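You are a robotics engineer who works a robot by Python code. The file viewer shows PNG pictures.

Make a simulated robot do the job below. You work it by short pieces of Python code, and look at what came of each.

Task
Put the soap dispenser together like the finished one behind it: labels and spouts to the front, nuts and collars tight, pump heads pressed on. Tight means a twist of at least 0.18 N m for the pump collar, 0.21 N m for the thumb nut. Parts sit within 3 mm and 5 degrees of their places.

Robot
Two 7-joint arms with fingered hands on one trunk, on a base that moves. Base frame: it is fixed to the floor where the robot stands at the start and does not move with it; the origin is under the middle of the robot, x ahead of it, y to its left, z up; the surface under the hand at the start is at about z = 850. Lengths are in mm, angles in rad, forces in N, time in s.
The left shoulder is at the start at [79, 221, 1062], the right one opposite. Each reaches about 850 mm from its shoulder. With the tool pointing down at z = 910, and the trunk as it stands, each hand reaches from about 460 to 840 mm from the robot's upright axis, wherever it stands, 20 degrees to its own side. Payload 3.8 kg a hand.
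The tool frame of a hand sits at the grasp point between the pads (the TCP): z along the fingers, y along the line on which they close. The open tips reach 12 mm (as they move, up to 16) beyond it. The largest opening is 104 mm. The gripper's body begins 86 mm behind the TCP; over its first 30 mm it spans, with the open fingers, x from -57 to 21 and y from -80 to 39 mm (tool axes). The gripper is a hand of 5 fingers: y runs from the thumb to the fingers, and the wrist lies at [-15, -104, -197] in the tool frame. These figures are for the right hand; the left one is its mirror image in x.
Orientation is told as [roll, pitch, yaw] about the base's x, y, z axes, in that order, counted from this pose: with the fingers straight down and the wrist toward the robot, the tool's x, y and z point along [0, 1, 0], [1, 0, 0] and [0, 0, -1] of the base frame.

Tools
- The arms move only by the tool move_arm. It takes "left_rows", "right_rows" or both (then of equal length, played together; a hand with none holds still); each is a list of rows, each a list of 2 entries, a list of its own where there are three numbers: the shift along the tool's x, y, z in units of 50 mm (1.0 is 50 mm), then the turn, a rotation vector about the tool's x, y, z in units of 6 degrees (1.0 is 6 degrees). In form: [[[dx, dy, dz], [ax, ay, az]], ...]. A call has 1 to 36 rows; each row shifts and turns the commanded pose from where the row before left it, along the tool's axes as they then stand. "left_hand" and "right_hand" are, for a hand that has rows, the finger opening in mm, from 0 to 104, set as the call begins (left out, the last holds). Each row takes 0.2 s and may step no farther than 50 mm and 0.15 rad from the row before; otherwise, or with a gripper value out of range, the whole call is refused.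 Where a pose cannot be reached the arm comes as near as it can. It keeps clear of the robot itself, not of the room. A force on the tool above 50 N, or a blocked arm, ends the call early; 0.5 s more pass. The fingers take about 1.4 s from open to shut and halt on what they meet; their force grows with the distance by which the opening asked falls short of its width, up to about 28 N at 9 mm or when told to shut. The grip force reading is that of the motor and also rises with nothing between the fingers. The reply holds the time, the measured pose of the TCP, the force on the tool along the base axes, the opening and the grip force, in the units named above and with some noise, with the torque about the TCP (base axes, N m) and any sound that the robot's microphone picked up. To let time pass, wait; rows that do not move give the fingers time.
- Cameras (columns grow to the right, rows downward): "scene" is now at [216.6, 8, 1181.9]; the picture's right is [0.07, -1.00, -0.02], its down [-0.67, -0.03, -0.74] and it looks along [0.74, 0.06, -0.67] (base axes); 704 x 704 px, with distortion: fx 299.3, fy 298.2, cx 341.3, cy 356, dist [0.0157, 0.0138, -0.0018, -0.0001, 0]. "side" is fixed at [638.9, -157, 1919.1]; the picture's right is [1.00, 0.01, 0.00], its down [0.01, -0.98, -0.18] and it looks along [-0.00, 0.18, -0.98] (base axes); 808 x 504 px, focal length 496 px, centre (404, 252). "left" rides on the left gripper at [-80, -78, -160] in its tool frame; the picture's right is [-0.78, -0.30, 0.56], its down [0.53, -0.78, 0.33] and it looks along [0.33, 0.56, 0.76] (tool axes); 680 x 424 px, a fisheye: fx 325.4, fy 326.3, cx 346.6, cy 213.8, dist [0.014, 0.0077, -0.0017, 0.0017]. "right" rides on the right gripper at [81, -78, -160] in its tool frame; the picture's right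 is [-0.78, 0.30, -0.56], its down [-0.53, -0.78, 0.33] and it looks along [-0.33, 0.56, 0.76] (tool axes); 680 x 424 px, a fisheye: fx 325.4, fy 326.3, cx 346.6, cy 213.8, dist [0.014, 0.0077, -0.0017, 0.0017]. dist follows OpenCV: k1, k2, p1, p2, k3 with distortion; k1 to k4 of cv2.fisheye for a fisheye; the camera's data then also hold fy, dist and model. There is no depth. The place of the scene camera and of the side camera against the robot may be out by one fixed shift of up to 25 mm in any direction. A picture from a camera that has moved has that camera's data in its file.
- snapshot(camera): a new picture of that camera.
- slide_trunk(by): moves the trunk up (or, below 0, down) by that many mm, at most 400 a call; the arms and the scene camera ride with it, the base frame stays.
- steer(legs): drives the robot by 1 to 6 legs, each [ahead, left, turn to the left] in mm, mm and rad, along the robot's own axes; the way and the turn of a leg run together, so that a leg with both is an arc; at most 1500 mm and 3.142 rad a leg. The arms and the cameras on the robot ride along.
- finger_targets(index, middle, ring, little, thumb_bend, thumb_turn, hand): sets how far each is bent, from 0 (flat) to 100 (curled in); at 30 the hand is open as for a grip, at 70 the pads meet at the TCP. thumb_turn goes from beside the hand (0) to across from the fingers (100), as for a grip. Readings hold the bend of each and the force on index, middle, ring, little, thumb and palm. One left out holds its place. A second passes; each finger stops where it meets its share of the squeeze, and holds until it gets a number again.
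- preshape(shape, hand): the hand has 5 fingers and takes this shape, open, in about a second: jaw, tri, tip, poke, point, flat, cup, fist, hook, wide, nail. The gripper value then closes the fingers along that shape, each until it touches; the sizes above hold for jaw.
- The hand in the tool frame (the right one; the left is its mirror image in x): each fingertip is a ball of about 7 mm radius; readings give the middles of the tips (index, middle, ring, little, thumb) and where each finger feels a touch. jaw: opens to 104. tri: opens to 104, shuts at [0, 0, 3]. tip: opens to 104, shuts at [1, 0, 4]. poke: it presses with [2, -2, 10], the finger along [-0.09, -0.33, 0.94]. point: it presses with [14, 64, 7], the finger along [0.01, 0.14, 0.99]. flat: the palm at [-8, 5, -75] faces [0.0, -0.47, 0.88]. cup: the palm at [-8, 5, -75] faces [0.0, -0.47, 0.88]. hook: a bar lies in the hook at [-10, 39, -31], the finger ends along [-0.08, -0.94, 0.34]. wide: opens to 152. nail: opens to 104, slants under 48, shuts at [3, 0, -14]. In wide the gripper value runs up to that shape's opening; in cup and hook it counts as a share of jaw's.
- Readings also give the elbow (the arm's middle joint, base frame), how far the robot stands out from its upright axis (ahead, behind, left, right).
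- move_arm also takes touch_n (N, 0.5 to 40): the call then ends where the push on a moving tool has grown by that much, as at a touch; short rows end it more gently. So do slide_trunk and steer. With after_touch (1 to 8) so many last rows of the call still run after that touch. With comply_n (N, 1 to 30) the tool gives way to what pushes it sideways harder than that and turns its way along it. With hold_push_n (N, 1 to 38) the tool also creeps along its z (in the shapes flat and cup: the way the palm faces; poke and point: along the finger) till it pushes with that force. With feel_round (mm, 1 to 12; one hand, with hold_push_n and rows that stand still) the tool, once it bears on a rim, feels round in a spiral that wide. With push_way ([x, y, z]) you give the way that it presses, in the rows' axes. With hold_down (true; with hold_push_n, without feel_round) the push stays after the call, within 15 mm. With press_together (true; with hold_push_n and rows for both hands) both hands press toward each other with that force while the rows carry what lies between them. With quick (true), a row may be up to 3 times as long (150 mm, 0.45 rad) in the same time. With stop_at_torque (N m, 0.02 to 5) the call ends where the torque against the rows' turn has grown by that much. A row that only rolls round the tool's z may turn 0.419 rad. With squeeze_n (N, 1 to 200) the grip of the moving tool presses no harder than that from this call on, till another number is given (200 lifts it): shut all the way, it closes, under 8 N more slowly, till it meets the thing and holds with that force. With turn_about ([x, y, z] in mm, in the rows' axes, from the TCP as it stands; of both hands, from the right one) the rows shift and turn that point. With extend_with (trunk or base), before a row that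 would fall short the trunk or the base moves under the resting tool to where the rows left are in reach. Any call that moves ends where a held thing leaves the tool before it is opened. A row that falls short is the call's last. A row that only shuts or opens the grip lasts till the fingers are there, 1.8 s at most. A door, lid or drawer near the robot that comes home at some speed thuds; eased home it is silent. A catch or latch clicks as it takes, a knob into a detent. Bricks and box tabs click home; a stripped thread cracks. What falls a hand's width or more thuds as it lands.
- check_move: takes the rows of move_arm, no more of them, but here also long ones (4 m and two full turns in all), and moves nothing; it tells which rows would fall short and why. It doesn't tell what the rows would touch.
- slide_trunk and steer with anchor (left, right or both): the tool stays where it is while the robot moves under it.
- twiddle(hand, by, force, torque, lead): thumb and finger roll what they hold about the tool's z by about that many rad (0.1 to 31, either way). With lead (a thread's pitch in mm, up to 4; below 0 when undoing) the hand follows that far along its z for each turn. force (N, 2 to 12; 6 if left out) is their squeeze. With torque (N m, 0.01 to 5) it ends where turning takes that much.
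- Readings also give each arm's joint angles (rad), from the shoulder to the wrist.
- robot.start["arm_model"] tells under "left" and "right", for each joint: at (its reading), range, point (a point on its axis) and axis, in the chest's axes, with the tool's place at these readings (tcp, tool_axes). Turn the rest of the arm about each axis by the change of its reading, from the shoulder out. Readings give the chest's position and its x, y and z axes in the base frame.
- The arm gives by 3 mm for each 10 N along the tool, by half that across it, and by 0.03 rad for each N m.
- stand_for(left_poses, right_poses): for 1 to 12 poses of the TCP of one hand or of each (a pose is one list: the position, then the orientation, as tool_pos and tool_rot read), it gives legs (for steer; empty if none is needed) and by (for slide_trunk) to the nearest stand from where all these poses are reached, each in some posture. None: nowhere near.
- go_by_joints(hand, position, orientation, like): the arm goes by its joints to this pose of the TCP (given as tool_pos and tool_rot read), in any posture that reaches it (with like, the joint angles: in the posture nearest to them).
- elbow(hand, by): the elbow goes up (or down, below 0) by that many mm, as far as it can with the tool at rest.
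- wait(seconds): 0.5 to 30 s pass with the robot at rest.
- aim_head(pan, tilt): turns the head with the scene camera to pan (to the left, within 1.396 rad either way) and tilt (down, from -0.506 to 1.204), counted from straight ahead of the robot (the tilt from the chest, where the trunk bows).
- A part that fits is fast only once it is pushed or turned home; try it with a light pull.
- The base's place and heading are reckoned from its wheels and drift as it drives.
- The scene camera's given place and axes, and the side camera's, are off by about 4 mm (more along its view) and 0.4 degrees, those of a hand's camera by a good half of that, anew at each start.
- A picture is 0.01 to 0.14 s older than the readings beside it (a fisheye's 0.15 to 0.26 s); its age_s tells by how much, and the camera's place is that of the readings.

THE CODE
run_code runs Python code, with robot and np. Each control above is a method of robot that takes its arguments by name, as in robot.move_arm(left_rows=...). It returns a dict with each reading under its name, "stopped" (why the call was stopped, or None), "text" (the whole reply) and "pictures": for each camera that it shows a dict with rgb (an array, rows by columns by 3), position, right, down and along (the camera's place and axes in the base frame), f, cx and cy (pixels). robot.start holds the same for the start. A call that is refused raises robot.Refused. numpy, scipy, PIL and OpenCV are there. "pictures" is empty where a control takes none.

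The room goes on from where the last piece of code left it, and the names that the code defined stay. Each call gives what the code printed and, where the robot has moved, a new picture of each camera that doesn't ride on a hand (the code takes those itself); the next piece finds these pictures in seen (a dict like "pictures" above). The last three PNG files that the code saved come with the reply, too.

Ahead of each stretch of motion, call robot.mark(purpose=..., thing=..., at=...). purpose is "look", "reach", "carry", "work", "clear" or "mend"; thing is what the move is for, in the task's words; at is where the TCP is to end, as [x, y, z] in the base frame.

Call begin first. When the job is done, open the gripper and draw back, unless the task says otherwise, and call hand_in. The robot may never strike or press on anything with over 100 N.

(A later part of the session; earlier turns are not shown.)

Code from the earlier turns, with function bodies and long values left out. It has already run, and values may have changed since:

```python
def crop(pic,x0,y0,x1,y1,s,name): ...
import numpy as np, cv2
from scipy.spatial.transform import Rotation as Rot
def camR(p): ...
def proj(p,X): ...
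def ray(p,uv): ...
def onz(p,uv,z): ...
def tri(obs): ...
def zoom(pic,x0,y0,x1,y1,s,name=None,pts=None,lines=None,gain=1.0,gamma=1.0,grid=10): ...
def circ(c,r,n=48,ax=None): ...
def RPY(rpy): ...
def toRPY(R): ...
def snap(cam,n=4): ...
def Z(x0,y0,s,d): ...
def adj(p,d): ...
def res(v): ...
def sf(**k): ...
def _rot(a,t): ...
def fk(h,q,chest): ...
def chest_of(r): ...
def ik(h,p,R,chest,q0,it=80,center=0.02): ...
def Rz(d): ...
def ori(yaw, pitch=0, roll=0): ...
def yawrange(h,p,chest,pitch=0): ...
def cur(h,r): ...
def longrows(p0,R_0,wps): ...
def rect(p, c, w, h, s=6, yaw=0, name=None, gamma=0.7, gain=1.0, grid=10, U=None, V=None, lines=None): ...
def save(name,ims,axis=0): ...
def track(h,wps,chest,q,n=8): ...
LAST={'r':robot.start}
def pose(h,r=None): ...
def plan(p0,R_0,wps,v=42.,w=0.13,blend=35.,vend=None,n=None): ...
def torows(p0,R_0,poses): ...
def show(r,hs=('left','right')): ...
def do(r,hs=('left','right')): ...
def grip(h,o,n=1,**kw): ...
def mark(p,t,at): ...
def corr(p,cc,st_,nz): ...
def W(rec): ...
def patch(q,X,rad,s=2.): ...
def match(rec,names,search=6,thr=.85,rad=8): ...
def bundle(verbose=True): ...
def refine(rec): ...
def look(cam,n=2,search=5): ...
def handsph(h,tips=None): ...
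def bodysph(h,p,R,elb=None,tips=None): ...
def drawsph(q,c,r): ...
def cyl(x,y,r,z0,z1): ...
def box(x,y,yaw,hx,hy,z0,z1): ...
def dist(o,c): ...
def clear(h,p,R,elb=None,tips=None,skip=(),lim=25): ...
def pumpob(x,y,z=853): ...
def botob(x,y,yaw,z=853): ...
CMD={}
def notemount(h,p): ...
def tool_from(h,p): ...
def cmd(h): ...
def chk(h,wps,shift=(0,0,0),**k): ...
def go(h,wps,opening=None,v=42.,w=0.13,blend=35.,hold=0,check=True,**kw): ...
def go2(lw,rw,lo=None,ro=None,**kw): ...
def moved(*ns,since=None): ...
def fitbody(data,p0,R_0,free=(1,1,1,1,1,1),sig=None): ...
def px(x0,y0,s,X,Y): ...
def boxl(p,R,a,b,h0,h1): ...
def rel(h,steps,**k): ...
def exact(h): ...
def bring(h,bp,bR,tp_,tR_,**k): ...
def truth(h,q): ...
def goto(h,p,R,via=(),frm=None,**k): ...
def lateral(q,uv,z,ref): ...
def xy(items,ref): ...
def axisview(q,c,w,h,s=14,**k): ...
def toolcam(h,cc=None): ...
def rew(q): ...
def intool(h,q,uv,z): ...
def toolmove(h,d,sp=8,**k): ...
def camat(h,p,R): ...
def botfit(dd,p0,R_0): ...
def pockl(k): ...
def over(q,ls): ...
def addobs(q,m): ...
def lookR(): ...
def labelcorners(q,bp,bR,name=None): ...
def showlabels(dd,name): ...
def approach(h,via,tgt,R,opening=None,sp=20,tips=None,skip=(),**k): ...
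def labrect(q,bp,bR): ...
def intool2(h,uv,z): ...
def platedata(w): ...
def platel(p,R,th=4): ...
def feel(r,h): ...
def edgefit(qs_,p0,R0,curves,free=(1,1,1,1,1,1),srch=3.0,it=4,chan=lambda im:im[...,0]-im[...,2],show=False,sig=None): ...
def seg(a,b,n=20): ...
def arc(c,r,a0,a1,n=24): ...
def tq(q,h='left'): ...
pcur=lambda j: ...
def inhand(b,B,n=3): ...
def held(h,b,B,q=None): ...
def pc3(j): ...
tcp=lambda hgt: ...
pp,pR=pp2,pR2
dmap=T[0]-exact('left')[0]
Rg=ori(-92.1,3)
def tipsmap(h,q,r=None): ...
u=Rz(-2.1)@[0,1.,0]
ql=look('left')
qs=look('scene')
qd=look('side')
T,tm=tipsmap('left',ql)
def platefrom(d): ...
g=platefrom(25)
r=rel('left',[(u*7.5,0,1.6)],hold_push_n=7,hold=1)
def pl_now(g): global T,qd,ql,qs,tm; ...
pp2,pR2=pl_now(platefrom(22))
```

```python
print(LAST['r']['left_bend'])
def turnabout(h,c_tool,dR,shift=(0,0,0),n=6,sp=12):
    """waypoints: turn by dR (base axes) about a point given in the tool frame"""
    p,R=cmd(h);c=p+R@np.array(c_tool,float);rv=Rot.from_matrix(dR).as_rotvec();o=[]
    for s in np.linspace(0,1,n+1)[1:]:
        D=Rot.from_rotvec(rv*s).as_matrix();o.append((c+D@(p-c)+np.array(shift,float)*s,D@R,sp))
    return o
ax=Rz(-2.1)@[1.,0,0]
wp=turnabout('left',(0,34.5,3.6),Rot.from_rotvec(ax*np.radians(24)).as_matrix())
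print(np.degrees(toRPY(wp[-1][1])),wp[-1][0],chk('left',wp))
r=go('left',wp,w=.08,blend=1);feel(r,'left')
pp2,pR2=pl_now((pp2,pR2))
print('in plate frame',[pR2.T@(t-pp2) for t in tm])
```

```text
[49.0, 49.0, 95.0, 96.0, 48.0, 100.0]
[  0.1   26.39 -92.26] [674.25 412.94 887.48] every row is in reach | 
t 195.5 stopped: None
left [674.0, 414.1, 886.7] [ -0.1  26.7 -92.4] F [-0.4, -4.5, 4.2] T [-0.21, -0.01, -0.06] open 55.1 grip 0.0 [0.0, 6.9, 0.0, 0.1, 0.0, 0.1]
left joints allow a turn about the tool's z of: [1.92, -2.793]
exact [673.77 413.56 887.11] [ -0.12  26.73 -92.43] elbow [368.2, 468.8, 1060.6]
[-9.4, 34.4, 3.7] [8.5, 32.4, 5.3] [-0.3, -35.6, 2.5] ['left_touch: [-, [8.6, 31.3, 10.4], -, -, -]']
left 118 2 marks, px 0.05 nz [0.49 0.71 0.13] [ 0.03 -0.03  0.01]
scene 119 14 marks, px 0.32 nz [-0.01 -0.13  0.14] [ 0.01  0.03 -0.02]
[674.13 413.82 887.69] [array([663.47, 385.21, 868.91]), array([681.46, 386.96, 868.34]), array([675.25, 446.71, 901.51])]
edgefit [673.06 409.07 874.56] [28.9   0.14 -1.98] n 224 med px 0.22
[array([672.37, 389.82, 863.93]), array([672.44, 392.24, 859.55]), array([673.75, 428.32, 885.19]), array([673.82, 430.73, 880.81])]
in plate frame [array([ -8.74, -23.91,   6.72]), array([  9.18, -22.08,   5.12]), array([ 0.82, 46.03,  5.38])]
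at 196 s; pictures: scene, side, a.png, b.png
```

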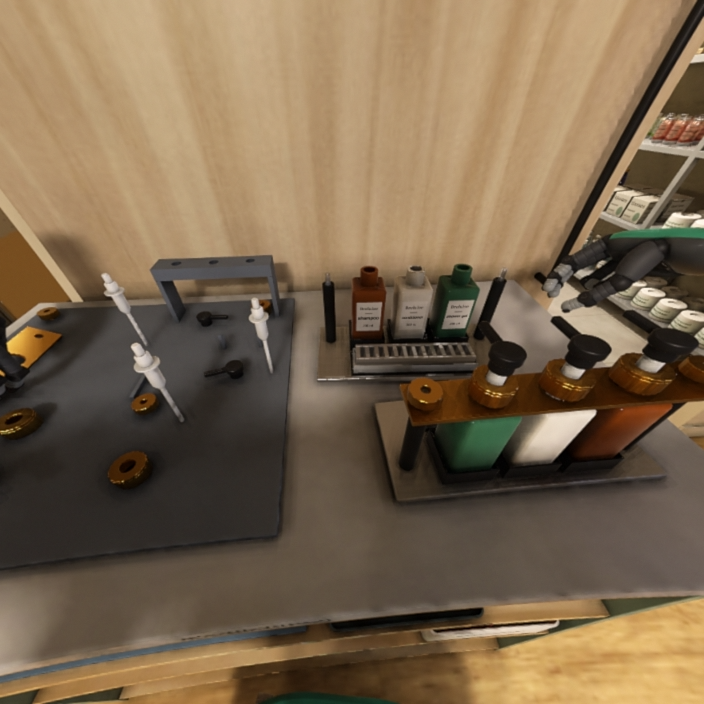

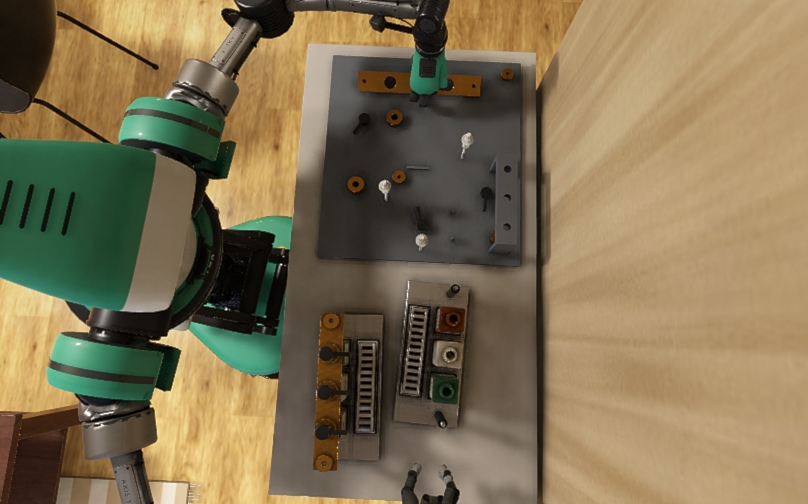

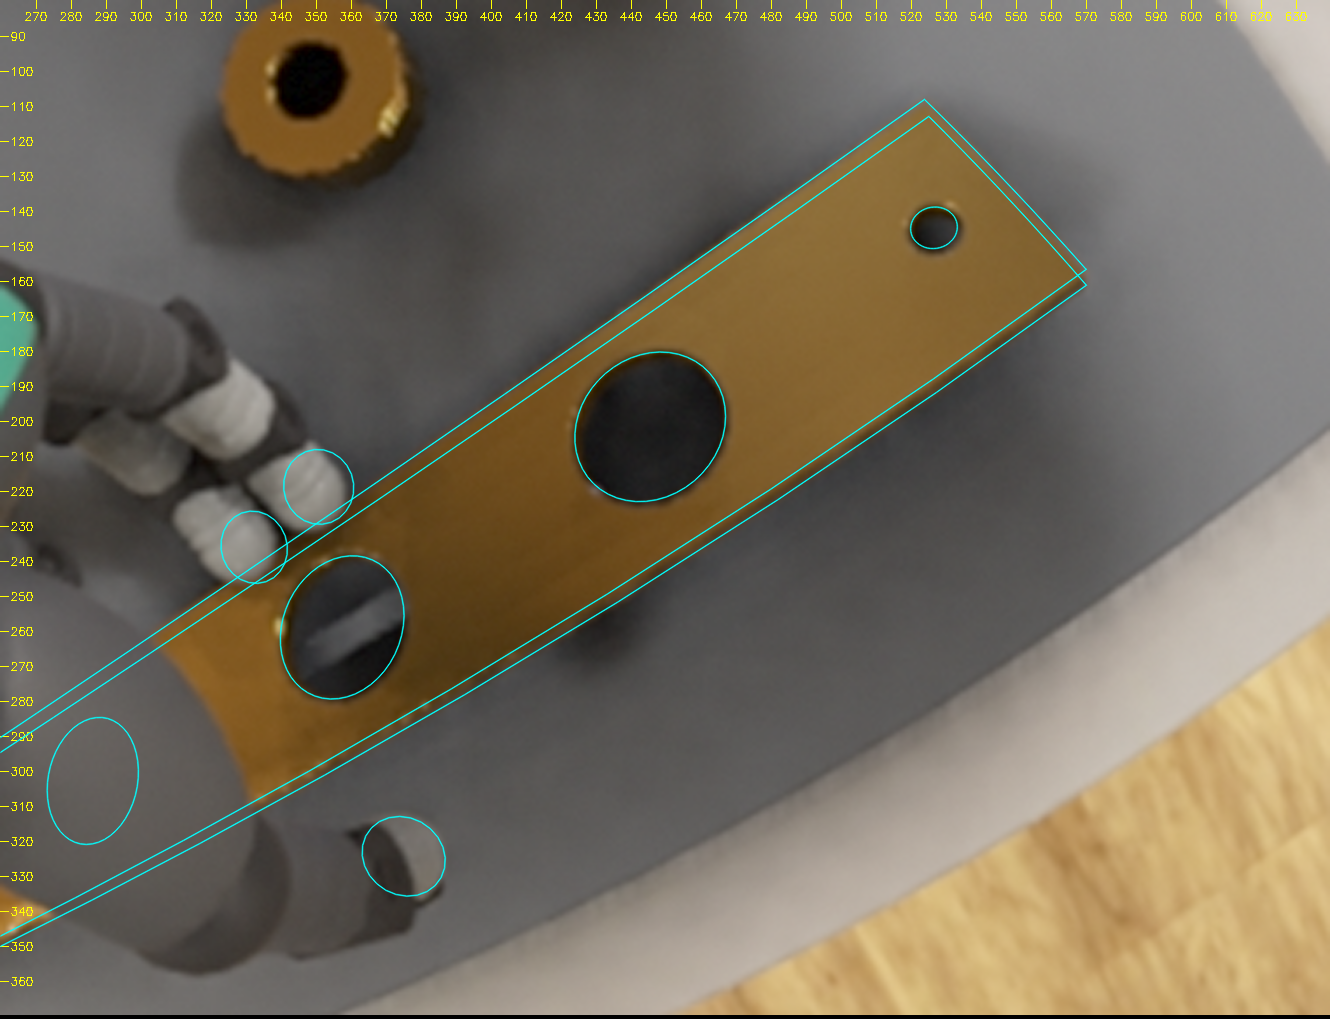

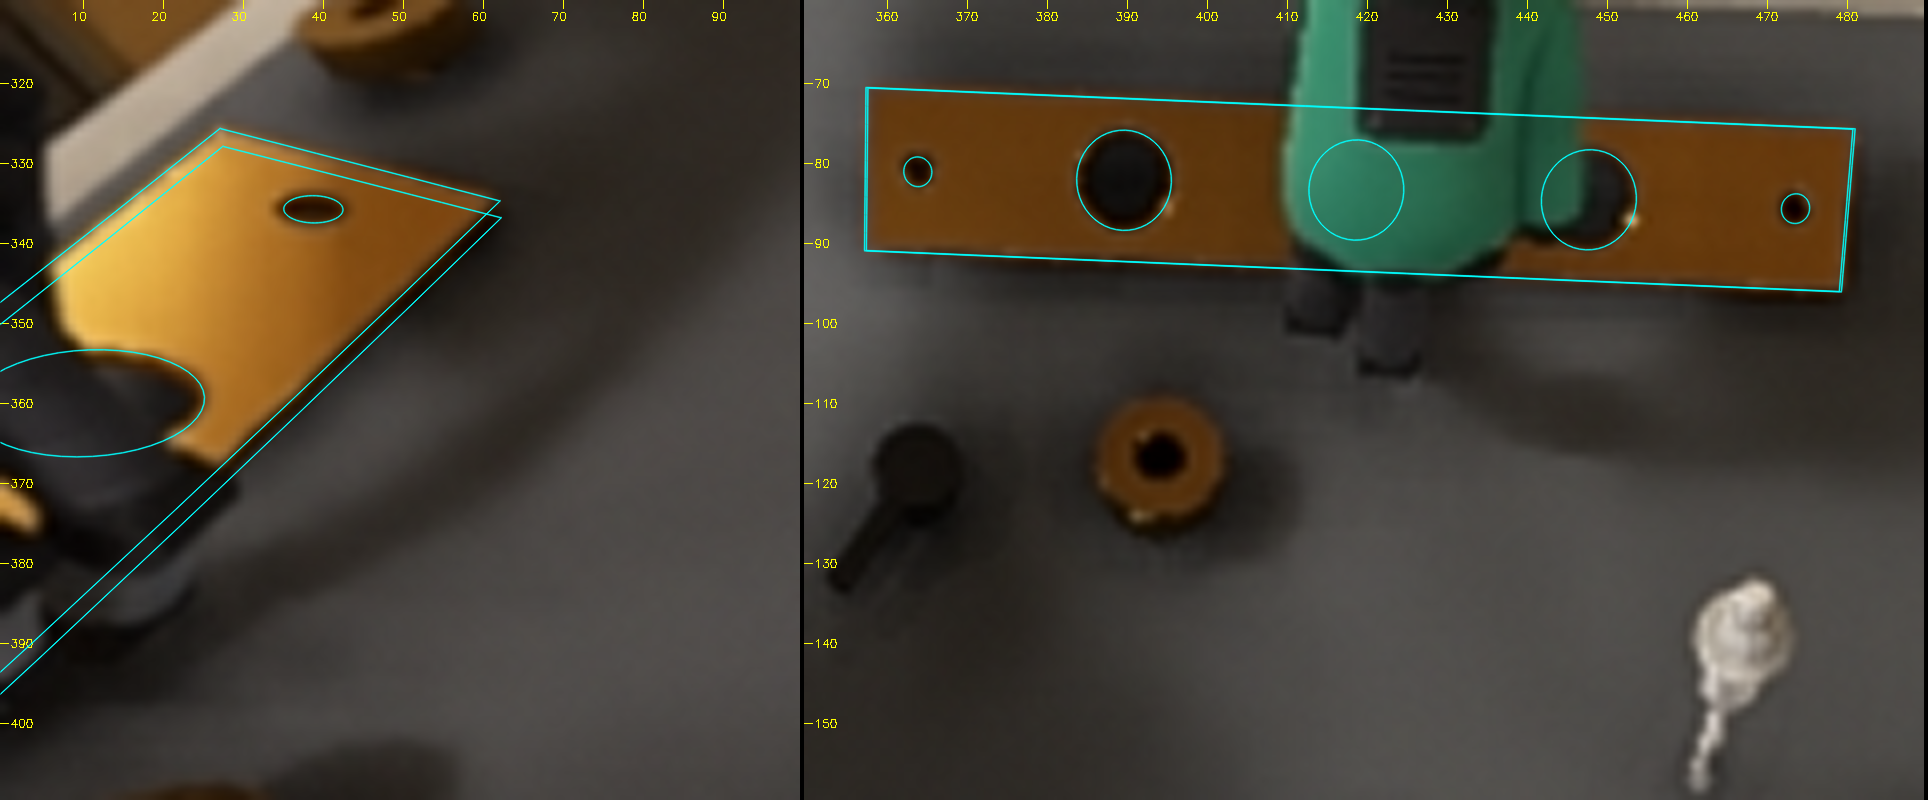

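```python
r=do(robot.finger_targets(thumb_bend=65,hand='left'),('left',));feel(r,'left');print(r['left_bend'])
ql=look('left');T,tm=tipsmap('left',ql);print('in plate frame',[pR2.T@(t-pp2) for t in tm])
pp3,pR3=edgefit([ql,look('scene'),look('side')],pp2,pR2,pc3)
```

```text
t 196.8 stopped: None
left [673.7, 415.1, 886.4] [ -0.1  26.7 -92.4] F [0.2, -2.9, 2.8] T [-0.14, 0.0, -0.03] open 34.0 grip 3.4 [0.0, 6.3, 0.1, 0.1, 0.0, 0.0]
[-9.4, 34.4, 3.7] [8.8, 34.2, 3.5] [-2.3, -13.4, 3.9] ['left_touch: [-, [8.1, 33.2, 10.5], -, -, -]']
[49.0, 49.0, 95.0, 96.0, 65.0, 100.0]
left 121 3 marks, px 0.38 nz [0.32 1.22 0.31] [-0.01 -0.08  0.02]
in plate frame [array([ -8.5 , -23.05,   6.18]), array([  9.7 , -22.94,   6.45]), array([-1.15, 24.67,  4.28])]
scene 122 13 marks, px 0.28 nz [ 0.41 -0.23 -0.01] [0.01 0.03 0.02]
edgefit [673.3  409.44 874.07] [28.87  0.12 -1.96] n 223 med px 0.23
at 197 s; pictures: scene, side
```

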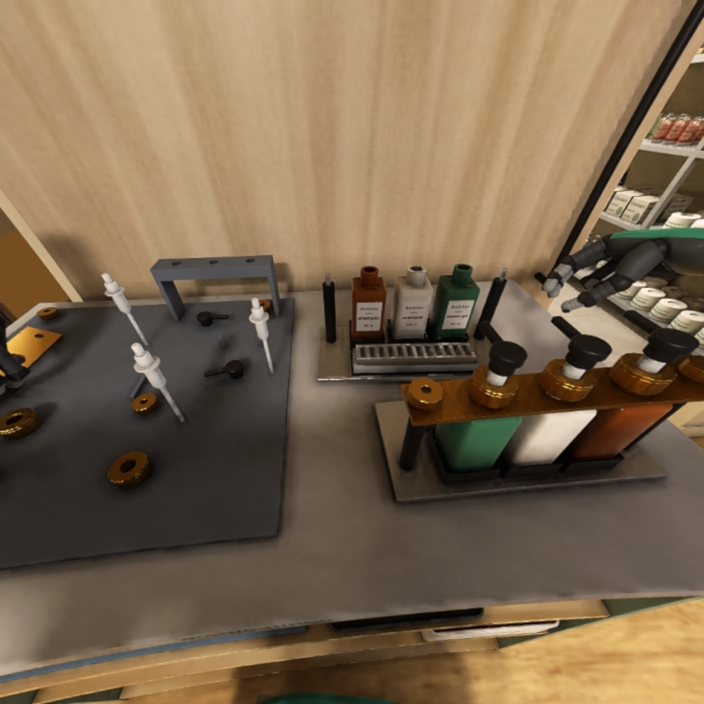

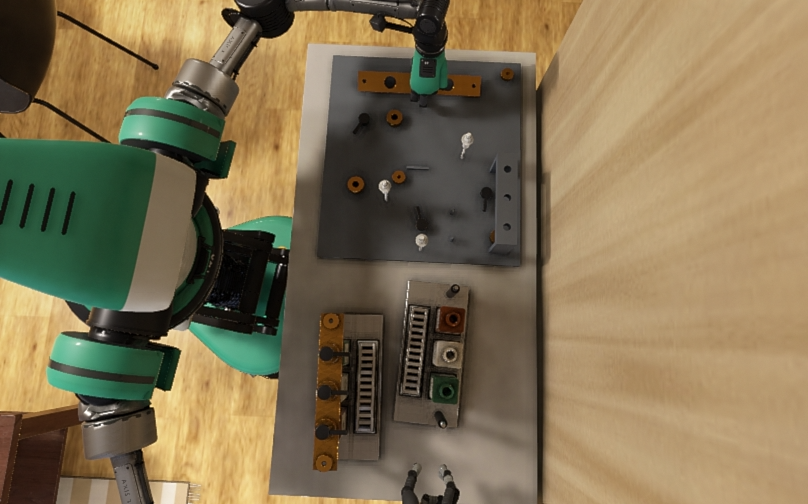

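```python
CMD['left']=None
piv=np.array([673,407.9,867.3]);ct=T[1].T@(piv-T[0]);print(ct)
wp=turnabout('left',ct,Rot.from_rotvec(ax*np.radians(-28.5)).as_matrix(),shift=(0,-1.2,0),n=8)
r=go('left',wp,w=.07,blend=1,touch_n=14);feel(r,'left')
g=(np.array([673,411,872.]),Rz(-2))
pp2,pR2=pl_now(g)
print('in plate frame',[pR2.T@(t-pp2) for t in tm])
```

```text
[-1.04 15.42 15.02]
t 199.6 stopped: None
left [674.8, 424.3, 878.0] [  0.1  -1.6 -92.1] F [-0.1, 0.5, 2.0] T [-0.05, -0.05, -0.02] open 37.5 grip 0.7 [0.1, 1.2, 0.0, 0.1, 0.9, 0.0]
left joints allow a turn about the tool's z of: [0.524, -3.316]
exact [675.58 424.16 878.23] [  0.13  -1.49 -92.06] elbow [369.4, 468.2, 1052.9]
[-9.4, 34.4, 3.7] [9.1, 34.6, 4.0] [0.6, -17.2, 3.6] ['left_touch: [-, [8.0, 33.0, 11.3], -, -, [-0.2, -10.1, 4.5]]']
left 124 1 marks, px -1.00 nz [0. 0. 0.] [0. 0. 0.]
scene 125 14 marks, px 0.46 nz [-0.21 -0.5   0.43] [0.   0.05 0.02]
[676.37 424.03 878.46] [array([665.76, 389.9 , 875.57]), array([684.24, 389.04, 875.32]), array([677.58, 441.1 , 874.45])]
edgefit [674.71 411.35 872.94] [10.21  0.1  -2.04] n 242 med px 0.24
[array([673.93, 389.72, 869.04]), array([673.95, 390.6 , 864.12]), array([675.48, 432.99, 876.84]), array([675.51, 433.88, 871.92])]
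in plate frame [array([ -8.19, -20.95,   6.43]), array([ 10.32, -21.19,   6.25]), array([ 1.82, 29.63, -3.8 ])]
at 200 s; pictures: scene, side, a.png, b.png
```

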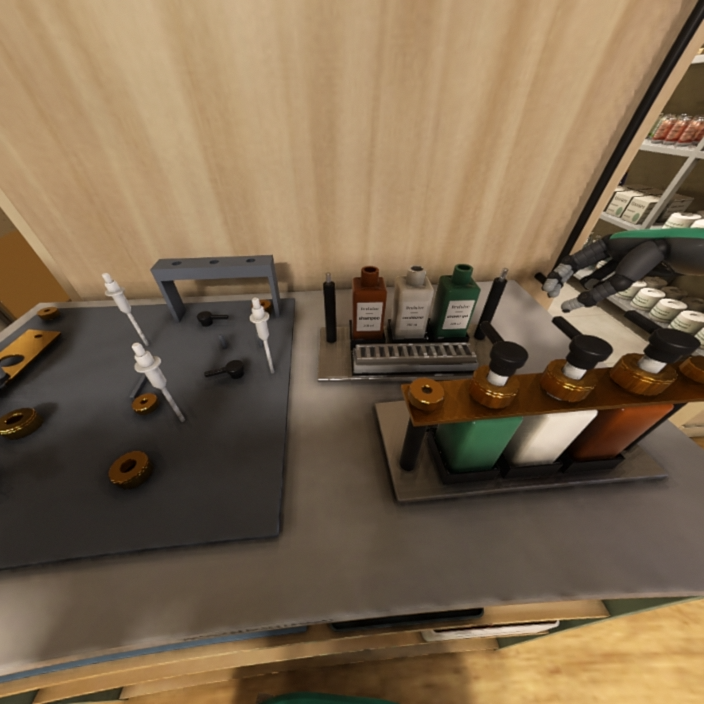

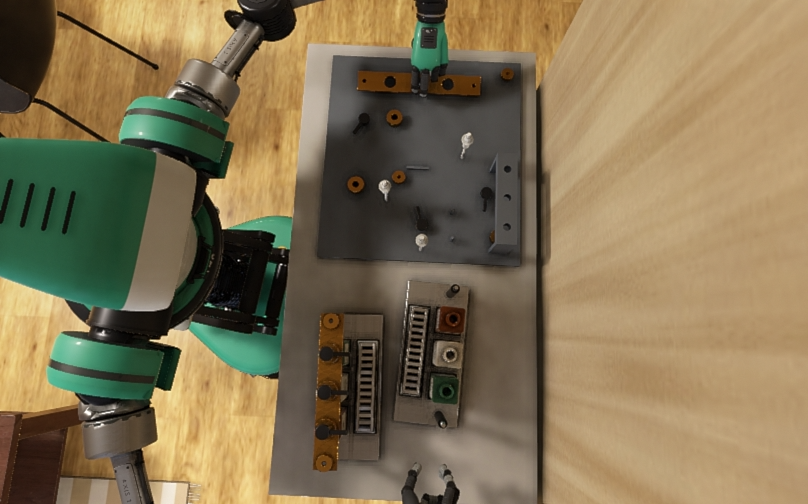

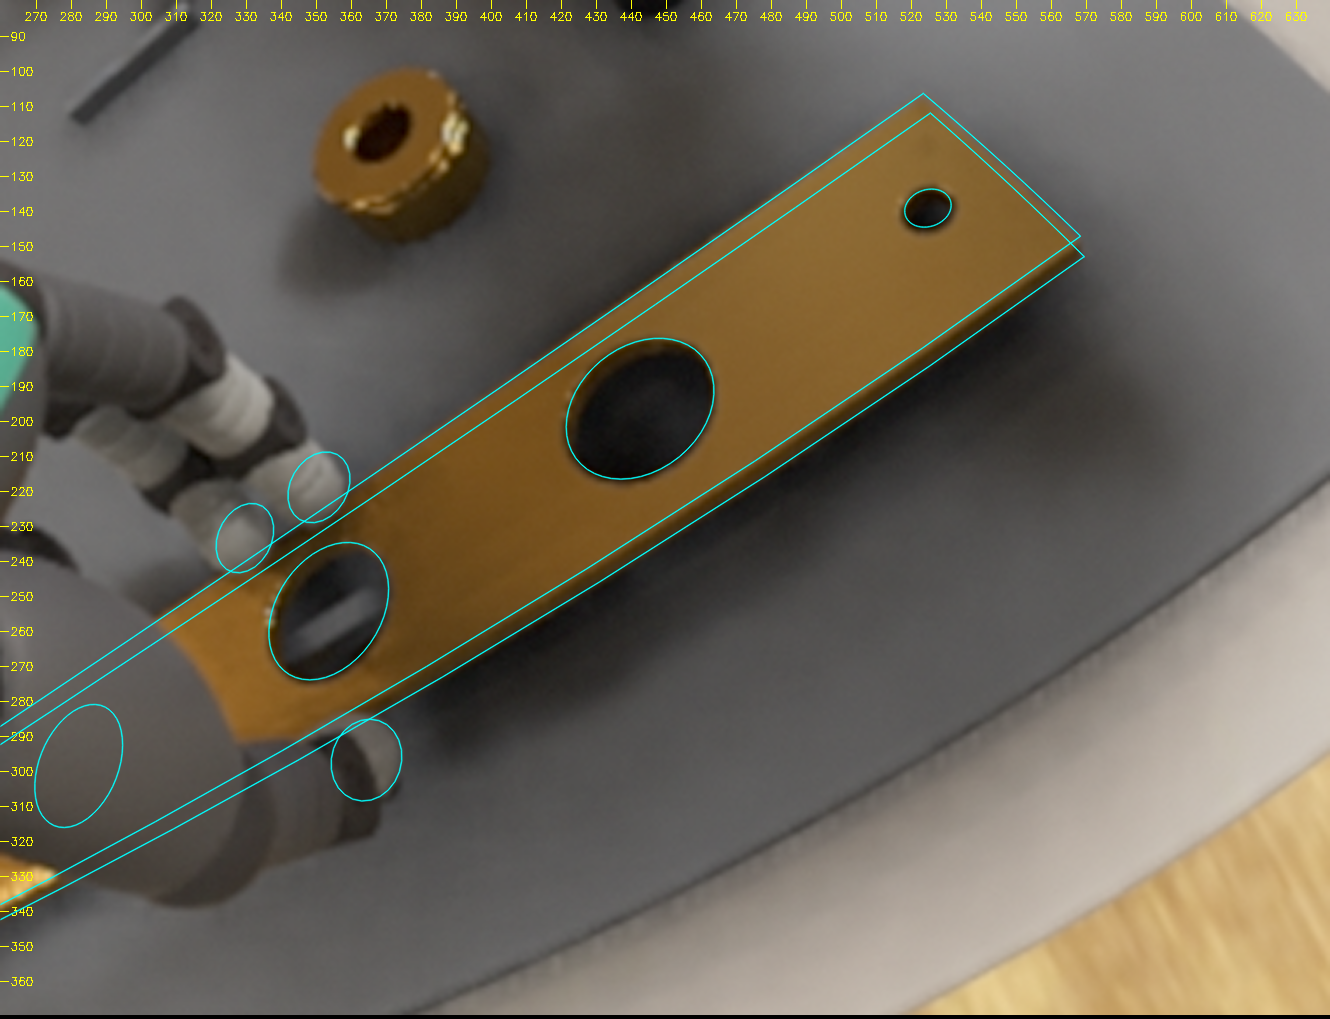

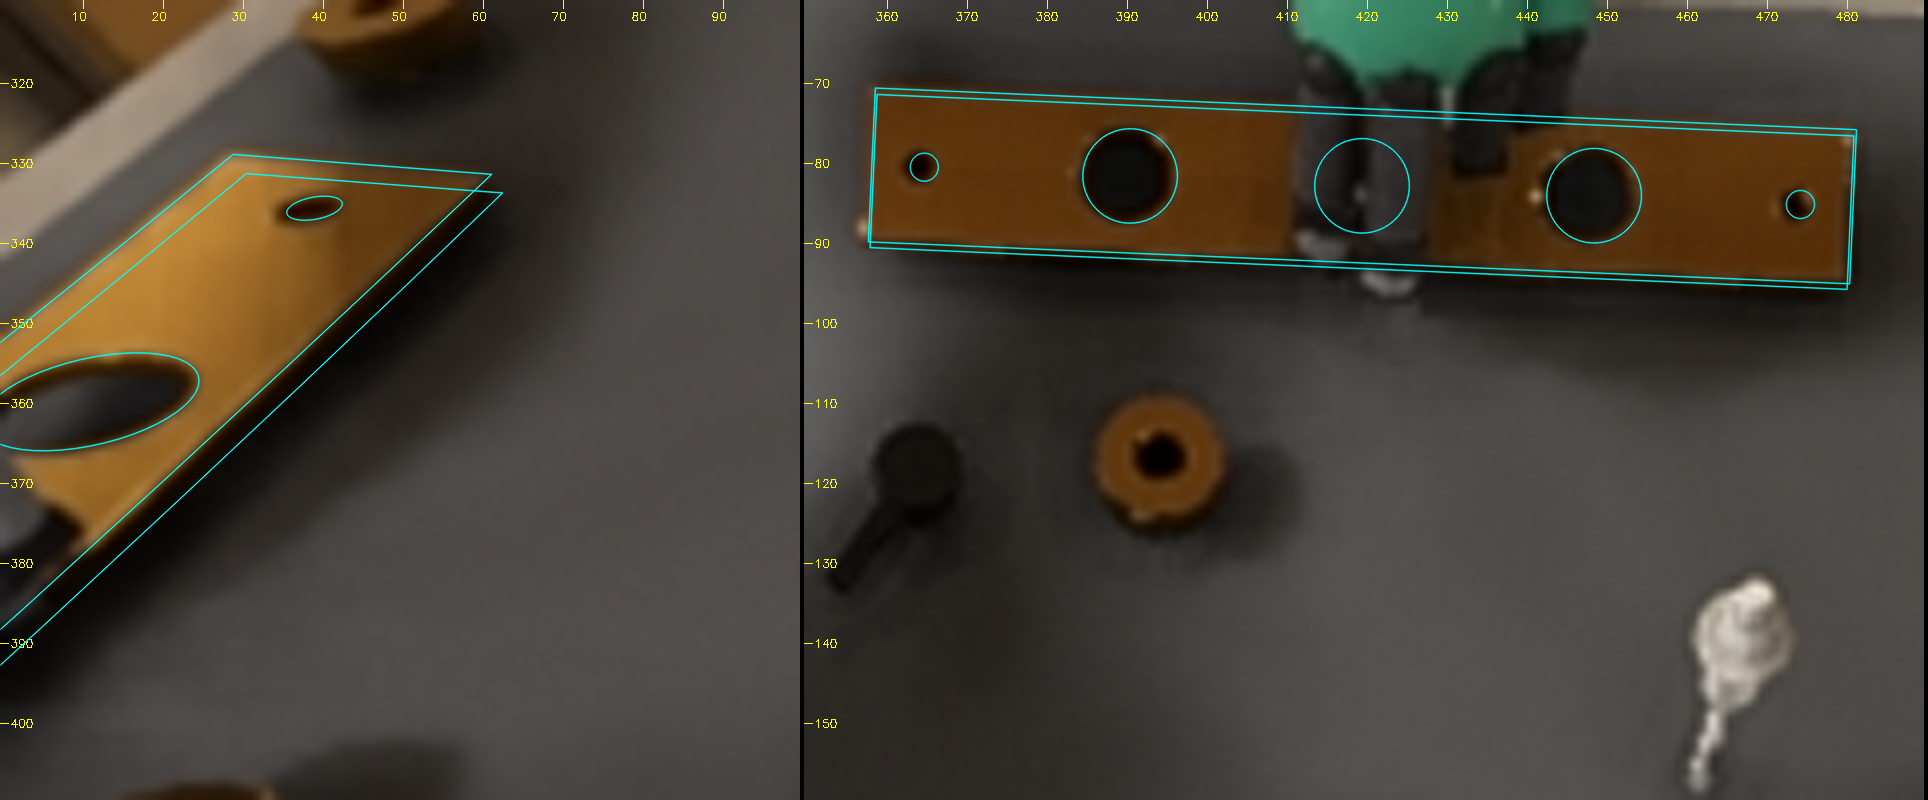

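```python
dR=Rot.from_rotvec(ax*np.radians(1.5)).as_matrix()
r=rel('left',[((-1.2,-12,.3),dR,2.6)],opening=53,hold=1);feel(r,'left')
pp2,pR2=pl_now((np.array([674,412,872.]),Rz(-2)))
print('in plate frame',[pR2.T@(t-pp2) for t in tm])
```

```text
t 201.4 stopped: None
left [674.5, 410.9, 876.1] [  0.1   0.  -92.2] F [0.3, 0.3, -0.2] T [-0.03, 0.02, 0.02] open 53.5 grip 0.1 [0.0, 0.1, 0.1, 0.1, 0.1, 0.0]
left joints allow a turn about the tool's z of: [0.524, -3.142]
exact [674.81 411.21 876.58] [  0.12   0.03 -92.13] elbow [366.6, 468.3, 1051.5]
[-9.1, 33.5, 3.8] [8.9, 33.5, 3.7] [0.0, -35.0, 3.1] []
left 127 2 marks, px 0.16 nz [-1.2  -0.3  -0.23] [-0.01  0.02 -0.11]
scene 128 14 marks, px 0.53 nz [-0.2  -0.53  0.56] [0.01 0.05 0.02]
[673.71 411.03 876.81] [array([663.35, 377.9 , 872.97]), array([681.33, 377.22, 873.1 ]), array([675.05, 446.01, 873.74])]
edgefit [673.01 409.9  872.59] [ 0.62  0.08 -0.77] n 211 med px 0.24
[array([672.72, 387.9 , 872.35]), array([672.71, 387.95, 867.36]), array([673.31, 431.89, 872.83]), array([673.3 , 431.95, 867.83])]
in plate frame [array([ -9.23, -32.11,   0.71]), array([  8.76, -32.56,   0.88]), array([ 1.55, 36.15,  0.75])]
at 201 s; pictures: scene, side, a.png, b.png
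```

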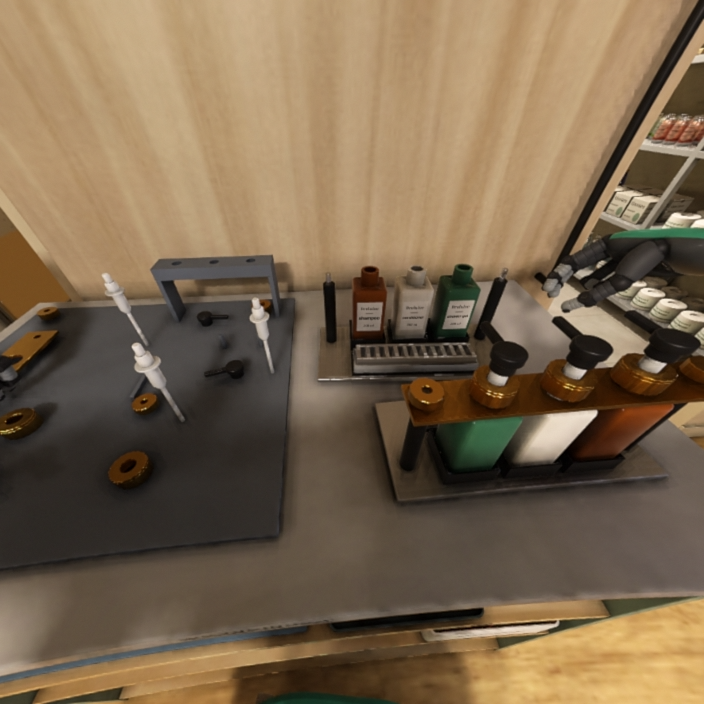

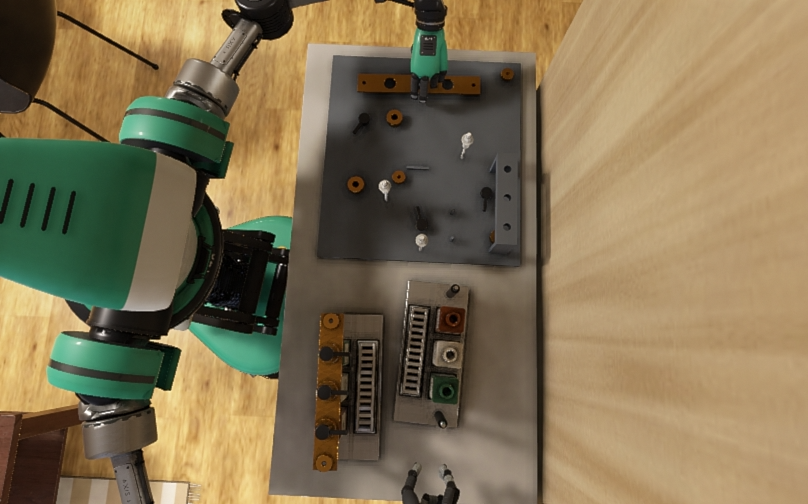

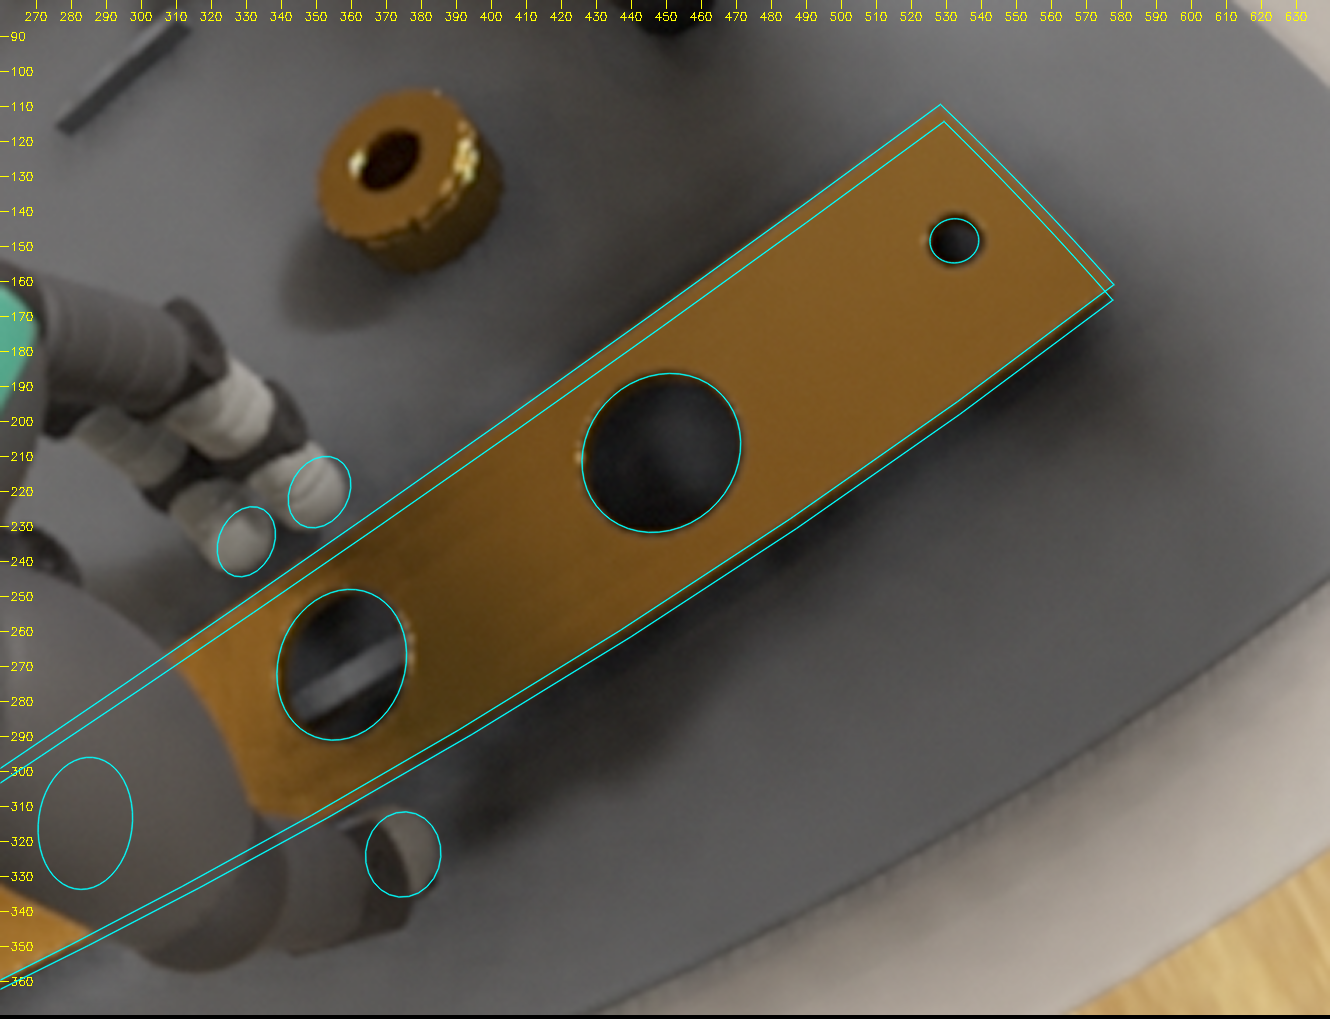

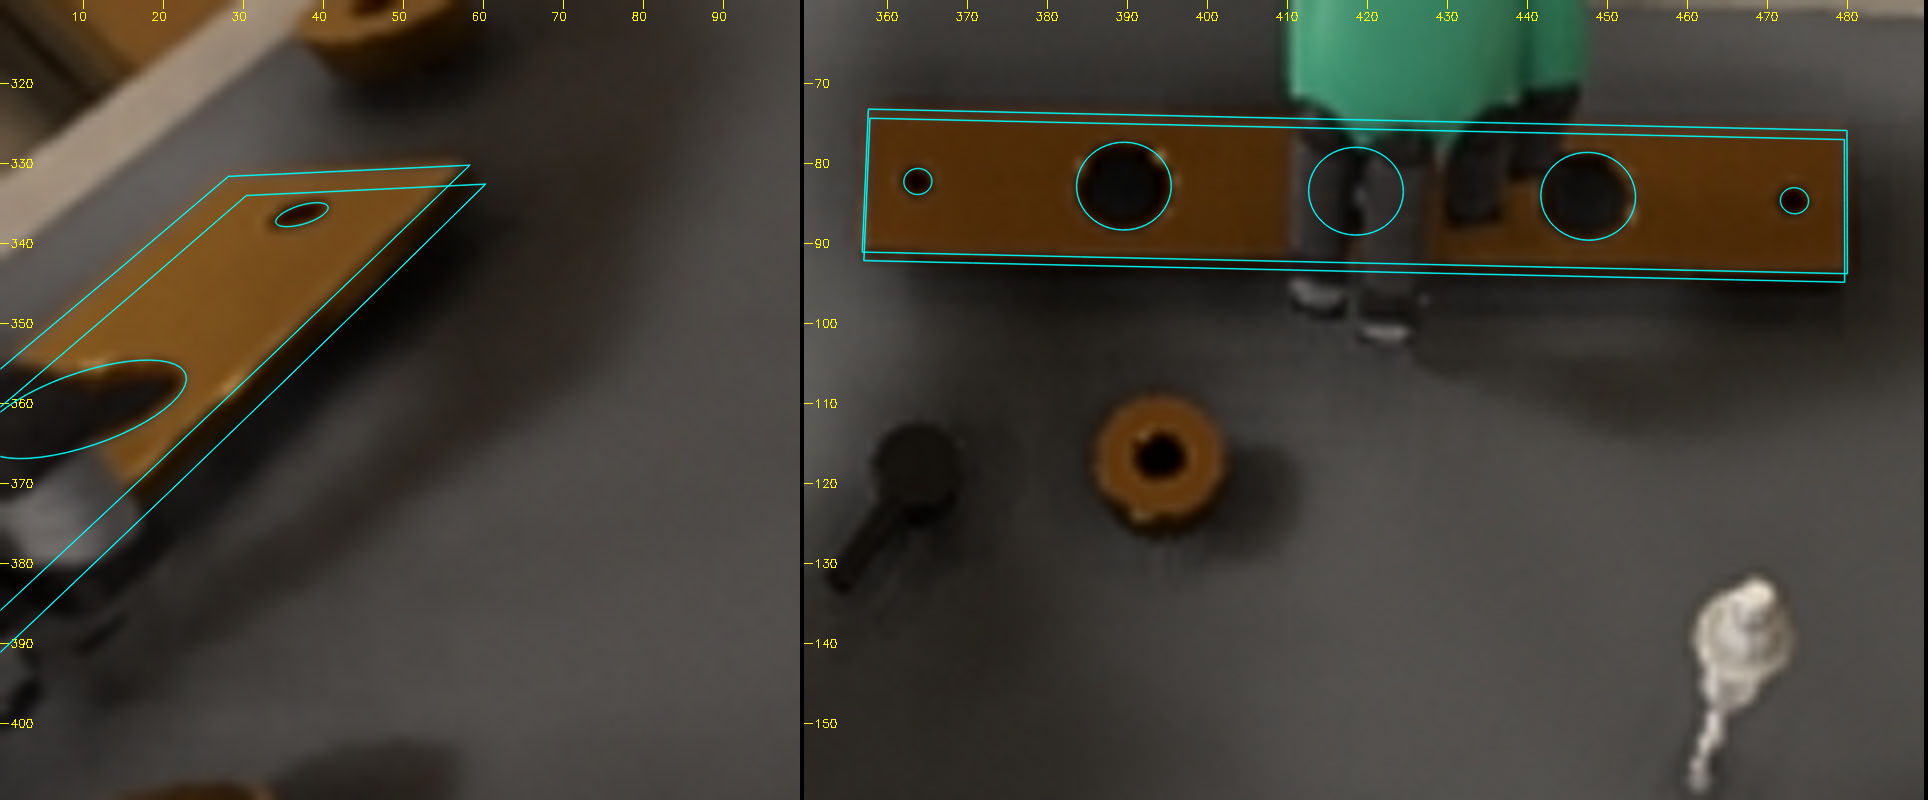

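```python
mark('reach','top plate',(673,409.5,871.6))
r=rel('left',[((-0.5,-1.8,-4.9),1.3,2.5)],touch_n=3)
r=grip('left',0,squeeze_n=16);feel(r,'left')
ql=look('left');T=truth('left',ql)
b2,B2=T[1].T@(pp2-T[0]),T[1].T@pR2;print(b2)
q=tq(ql);b2,B2=edgefit([q],b2,B2,pcur,srch=5,it=6)
save('b.png',[zoom(q,280,100,620,360,4,lines=over(q,platel(b2,B2,5)))])
```

```text
t 203.2 stopped: None
left [674.3, 409.9, 871.8] [  0.1   0.2 -90.9] F [0.0, -0.3, 0.1] T [0.02, -0.04, -0.06] open 53.3 grip 0.0 [0.0, 0.0, 0.0, 0.1, 0.1, 0.1]
left joints allow a turn about the tool's z of: [1.396, -3.142]
exact [673.97 409.38 872.36] [  0.11   0.18 -90.93] elbow [362.8, 469.3, 1053.1]
t 204.3 stopped: None
left [674.5, 410.1, 871.5] [  0.    0.1 -90.9] F [0.0, 0.4, 0.3] T [0.01, -0.01, -0.02] open 38.1 grip 15.7 [5.3, 6.5, 0.1, 0.1, 11.9, 0.0]
left joints allow a turn about the tool's z of: [1.396, -3.142]
[-8.1, 26.3, 4.0] [8.0, 26.7, 4.3] [0.0, -27.4, 3.3] ['left_touch: [[-8.3, 21.3, 4.1], [8.6, 23.1, 3.9], -, -, [0.1, -21.7, 3.1]]']
left 130 2 marks, px 0.55 nz [-0.48 -0.1   0.27] [-0.03  0.01  0.04]
[-0.44 -1.02  0.39]
edgefit [-0.47 -1.34  0.83] [179.01  -0.26  -0.4 ] n 100 med px 0.16
at 204 s; pictures: scene, side, b.png
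```

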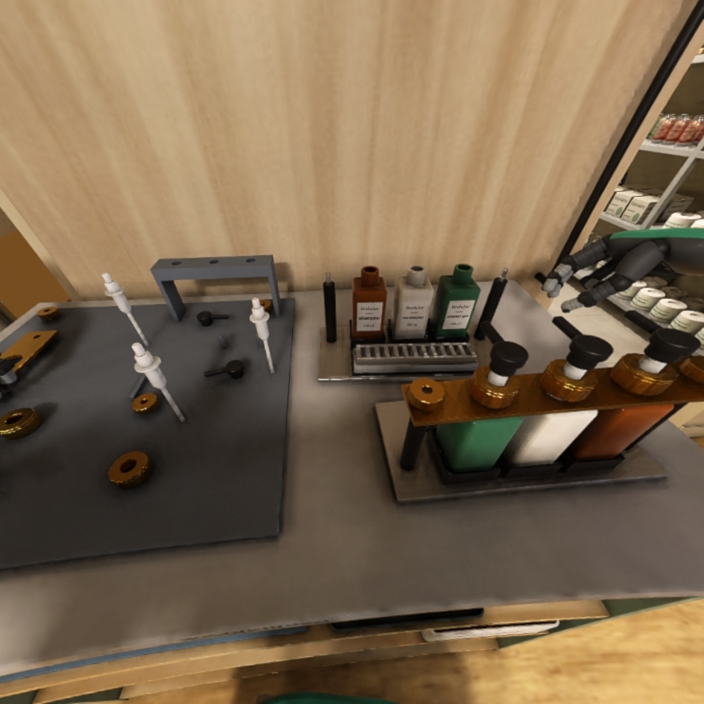

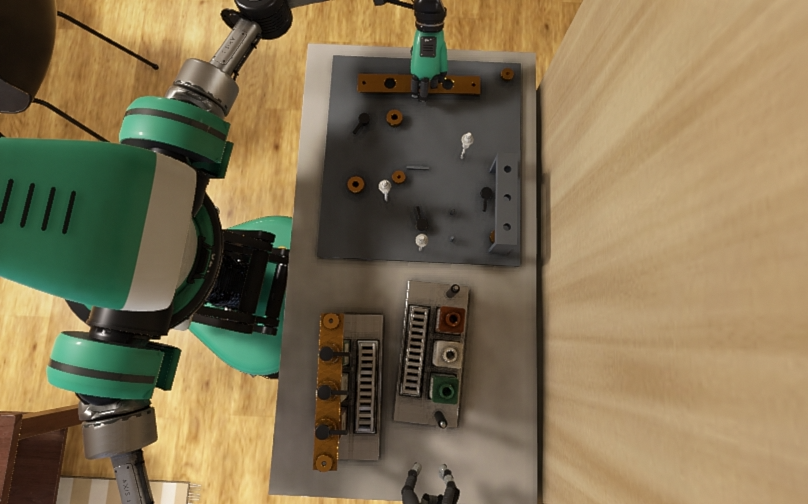

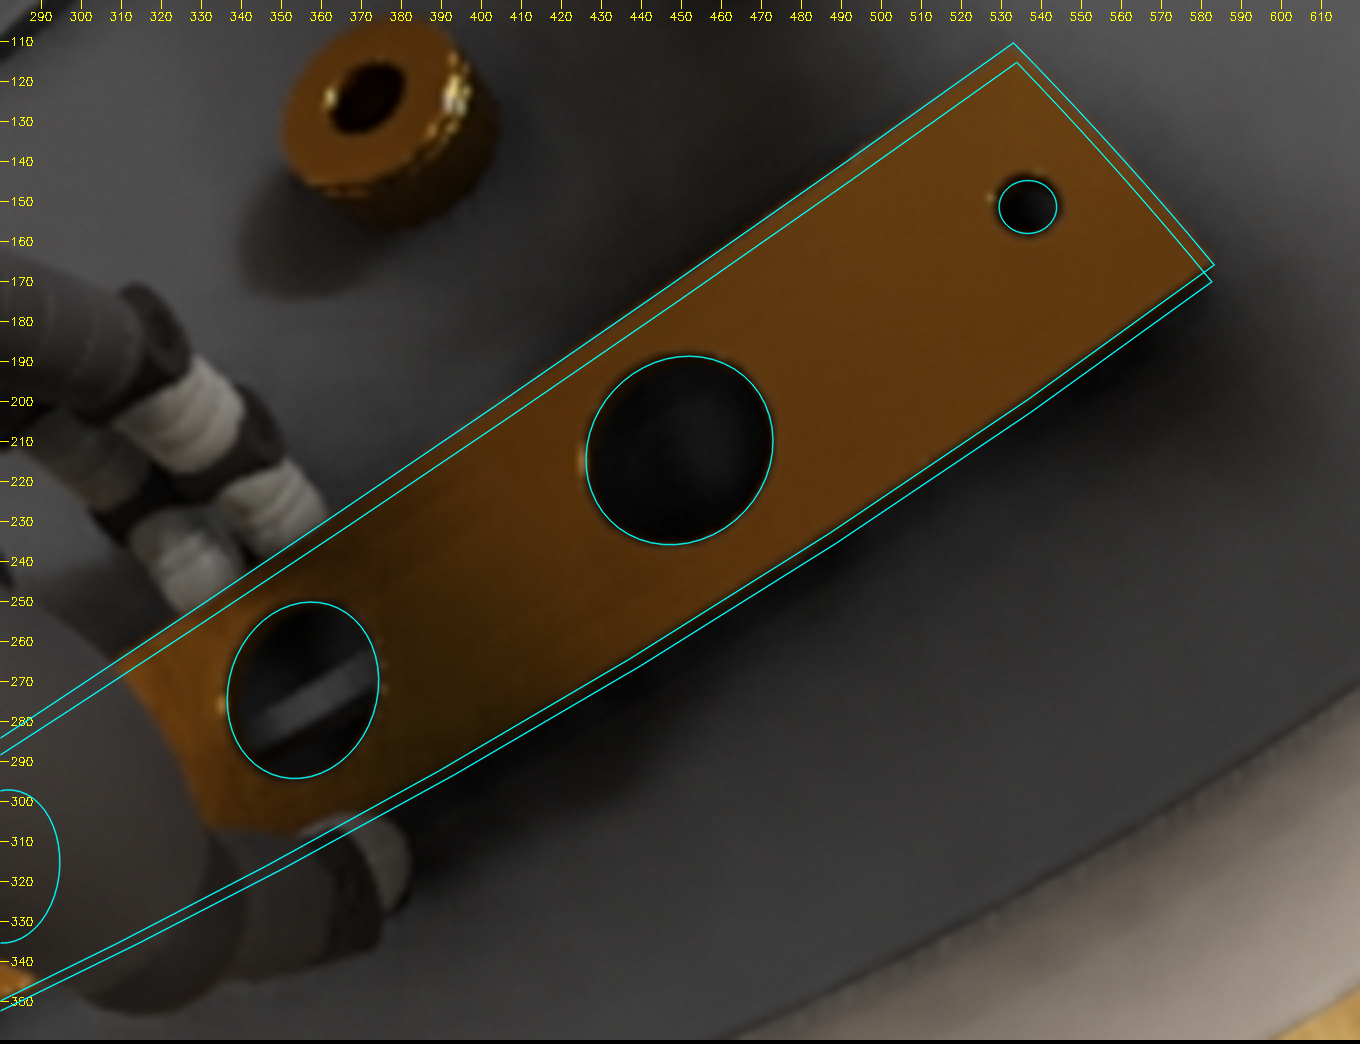

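```python
mark('carry','top plate',(729.4,-192,972))
r=rel('left',[((0,0,10),0,5),((0,0,40),0,10)],blend=2,hold=2);feel(r,'left');print(r['left_mean force'])
b2,B2,q2=inhand(b2,B2)
```

```text
t 206.3 stopped: None
left [672.3, 408.3, 912.9] [  0.1   0.1 -90.9] F [-0.7, -0.4, -4.2] T [0.02, 0.0, 0.0] open 37.0 grip 16.2 [7.2, 8.4, 0.1, 0.0, 15.6, 0.1]
left joints allow a turn about the tool's z of: [0.524, -2.967]
exact [673.23 408.83 912.55] [  0.07   0.09 -90.91] elbow [367.7, 467.3, 1057.9]
[-8.1, 26.3, 4.0] [9.5, 25.0, 4.4] [0.0, -27.4, 3.3] ['left_touch: [[-7.8, 21.5, 3.0], [9.4, 20.6, 4.0], -, -, [-0.2, -22.9, 2.8]]']
[-0.37, 0.2, -4.17]
edgefit [-0.39 -1.65  0.73] [178.95   1.08  -0.75] n 102 med px 0.16
  edges z (index side, thumb side) [np.float64(0.32), np.float64(1.13)]
at 206 s; pictures: scene, side
```

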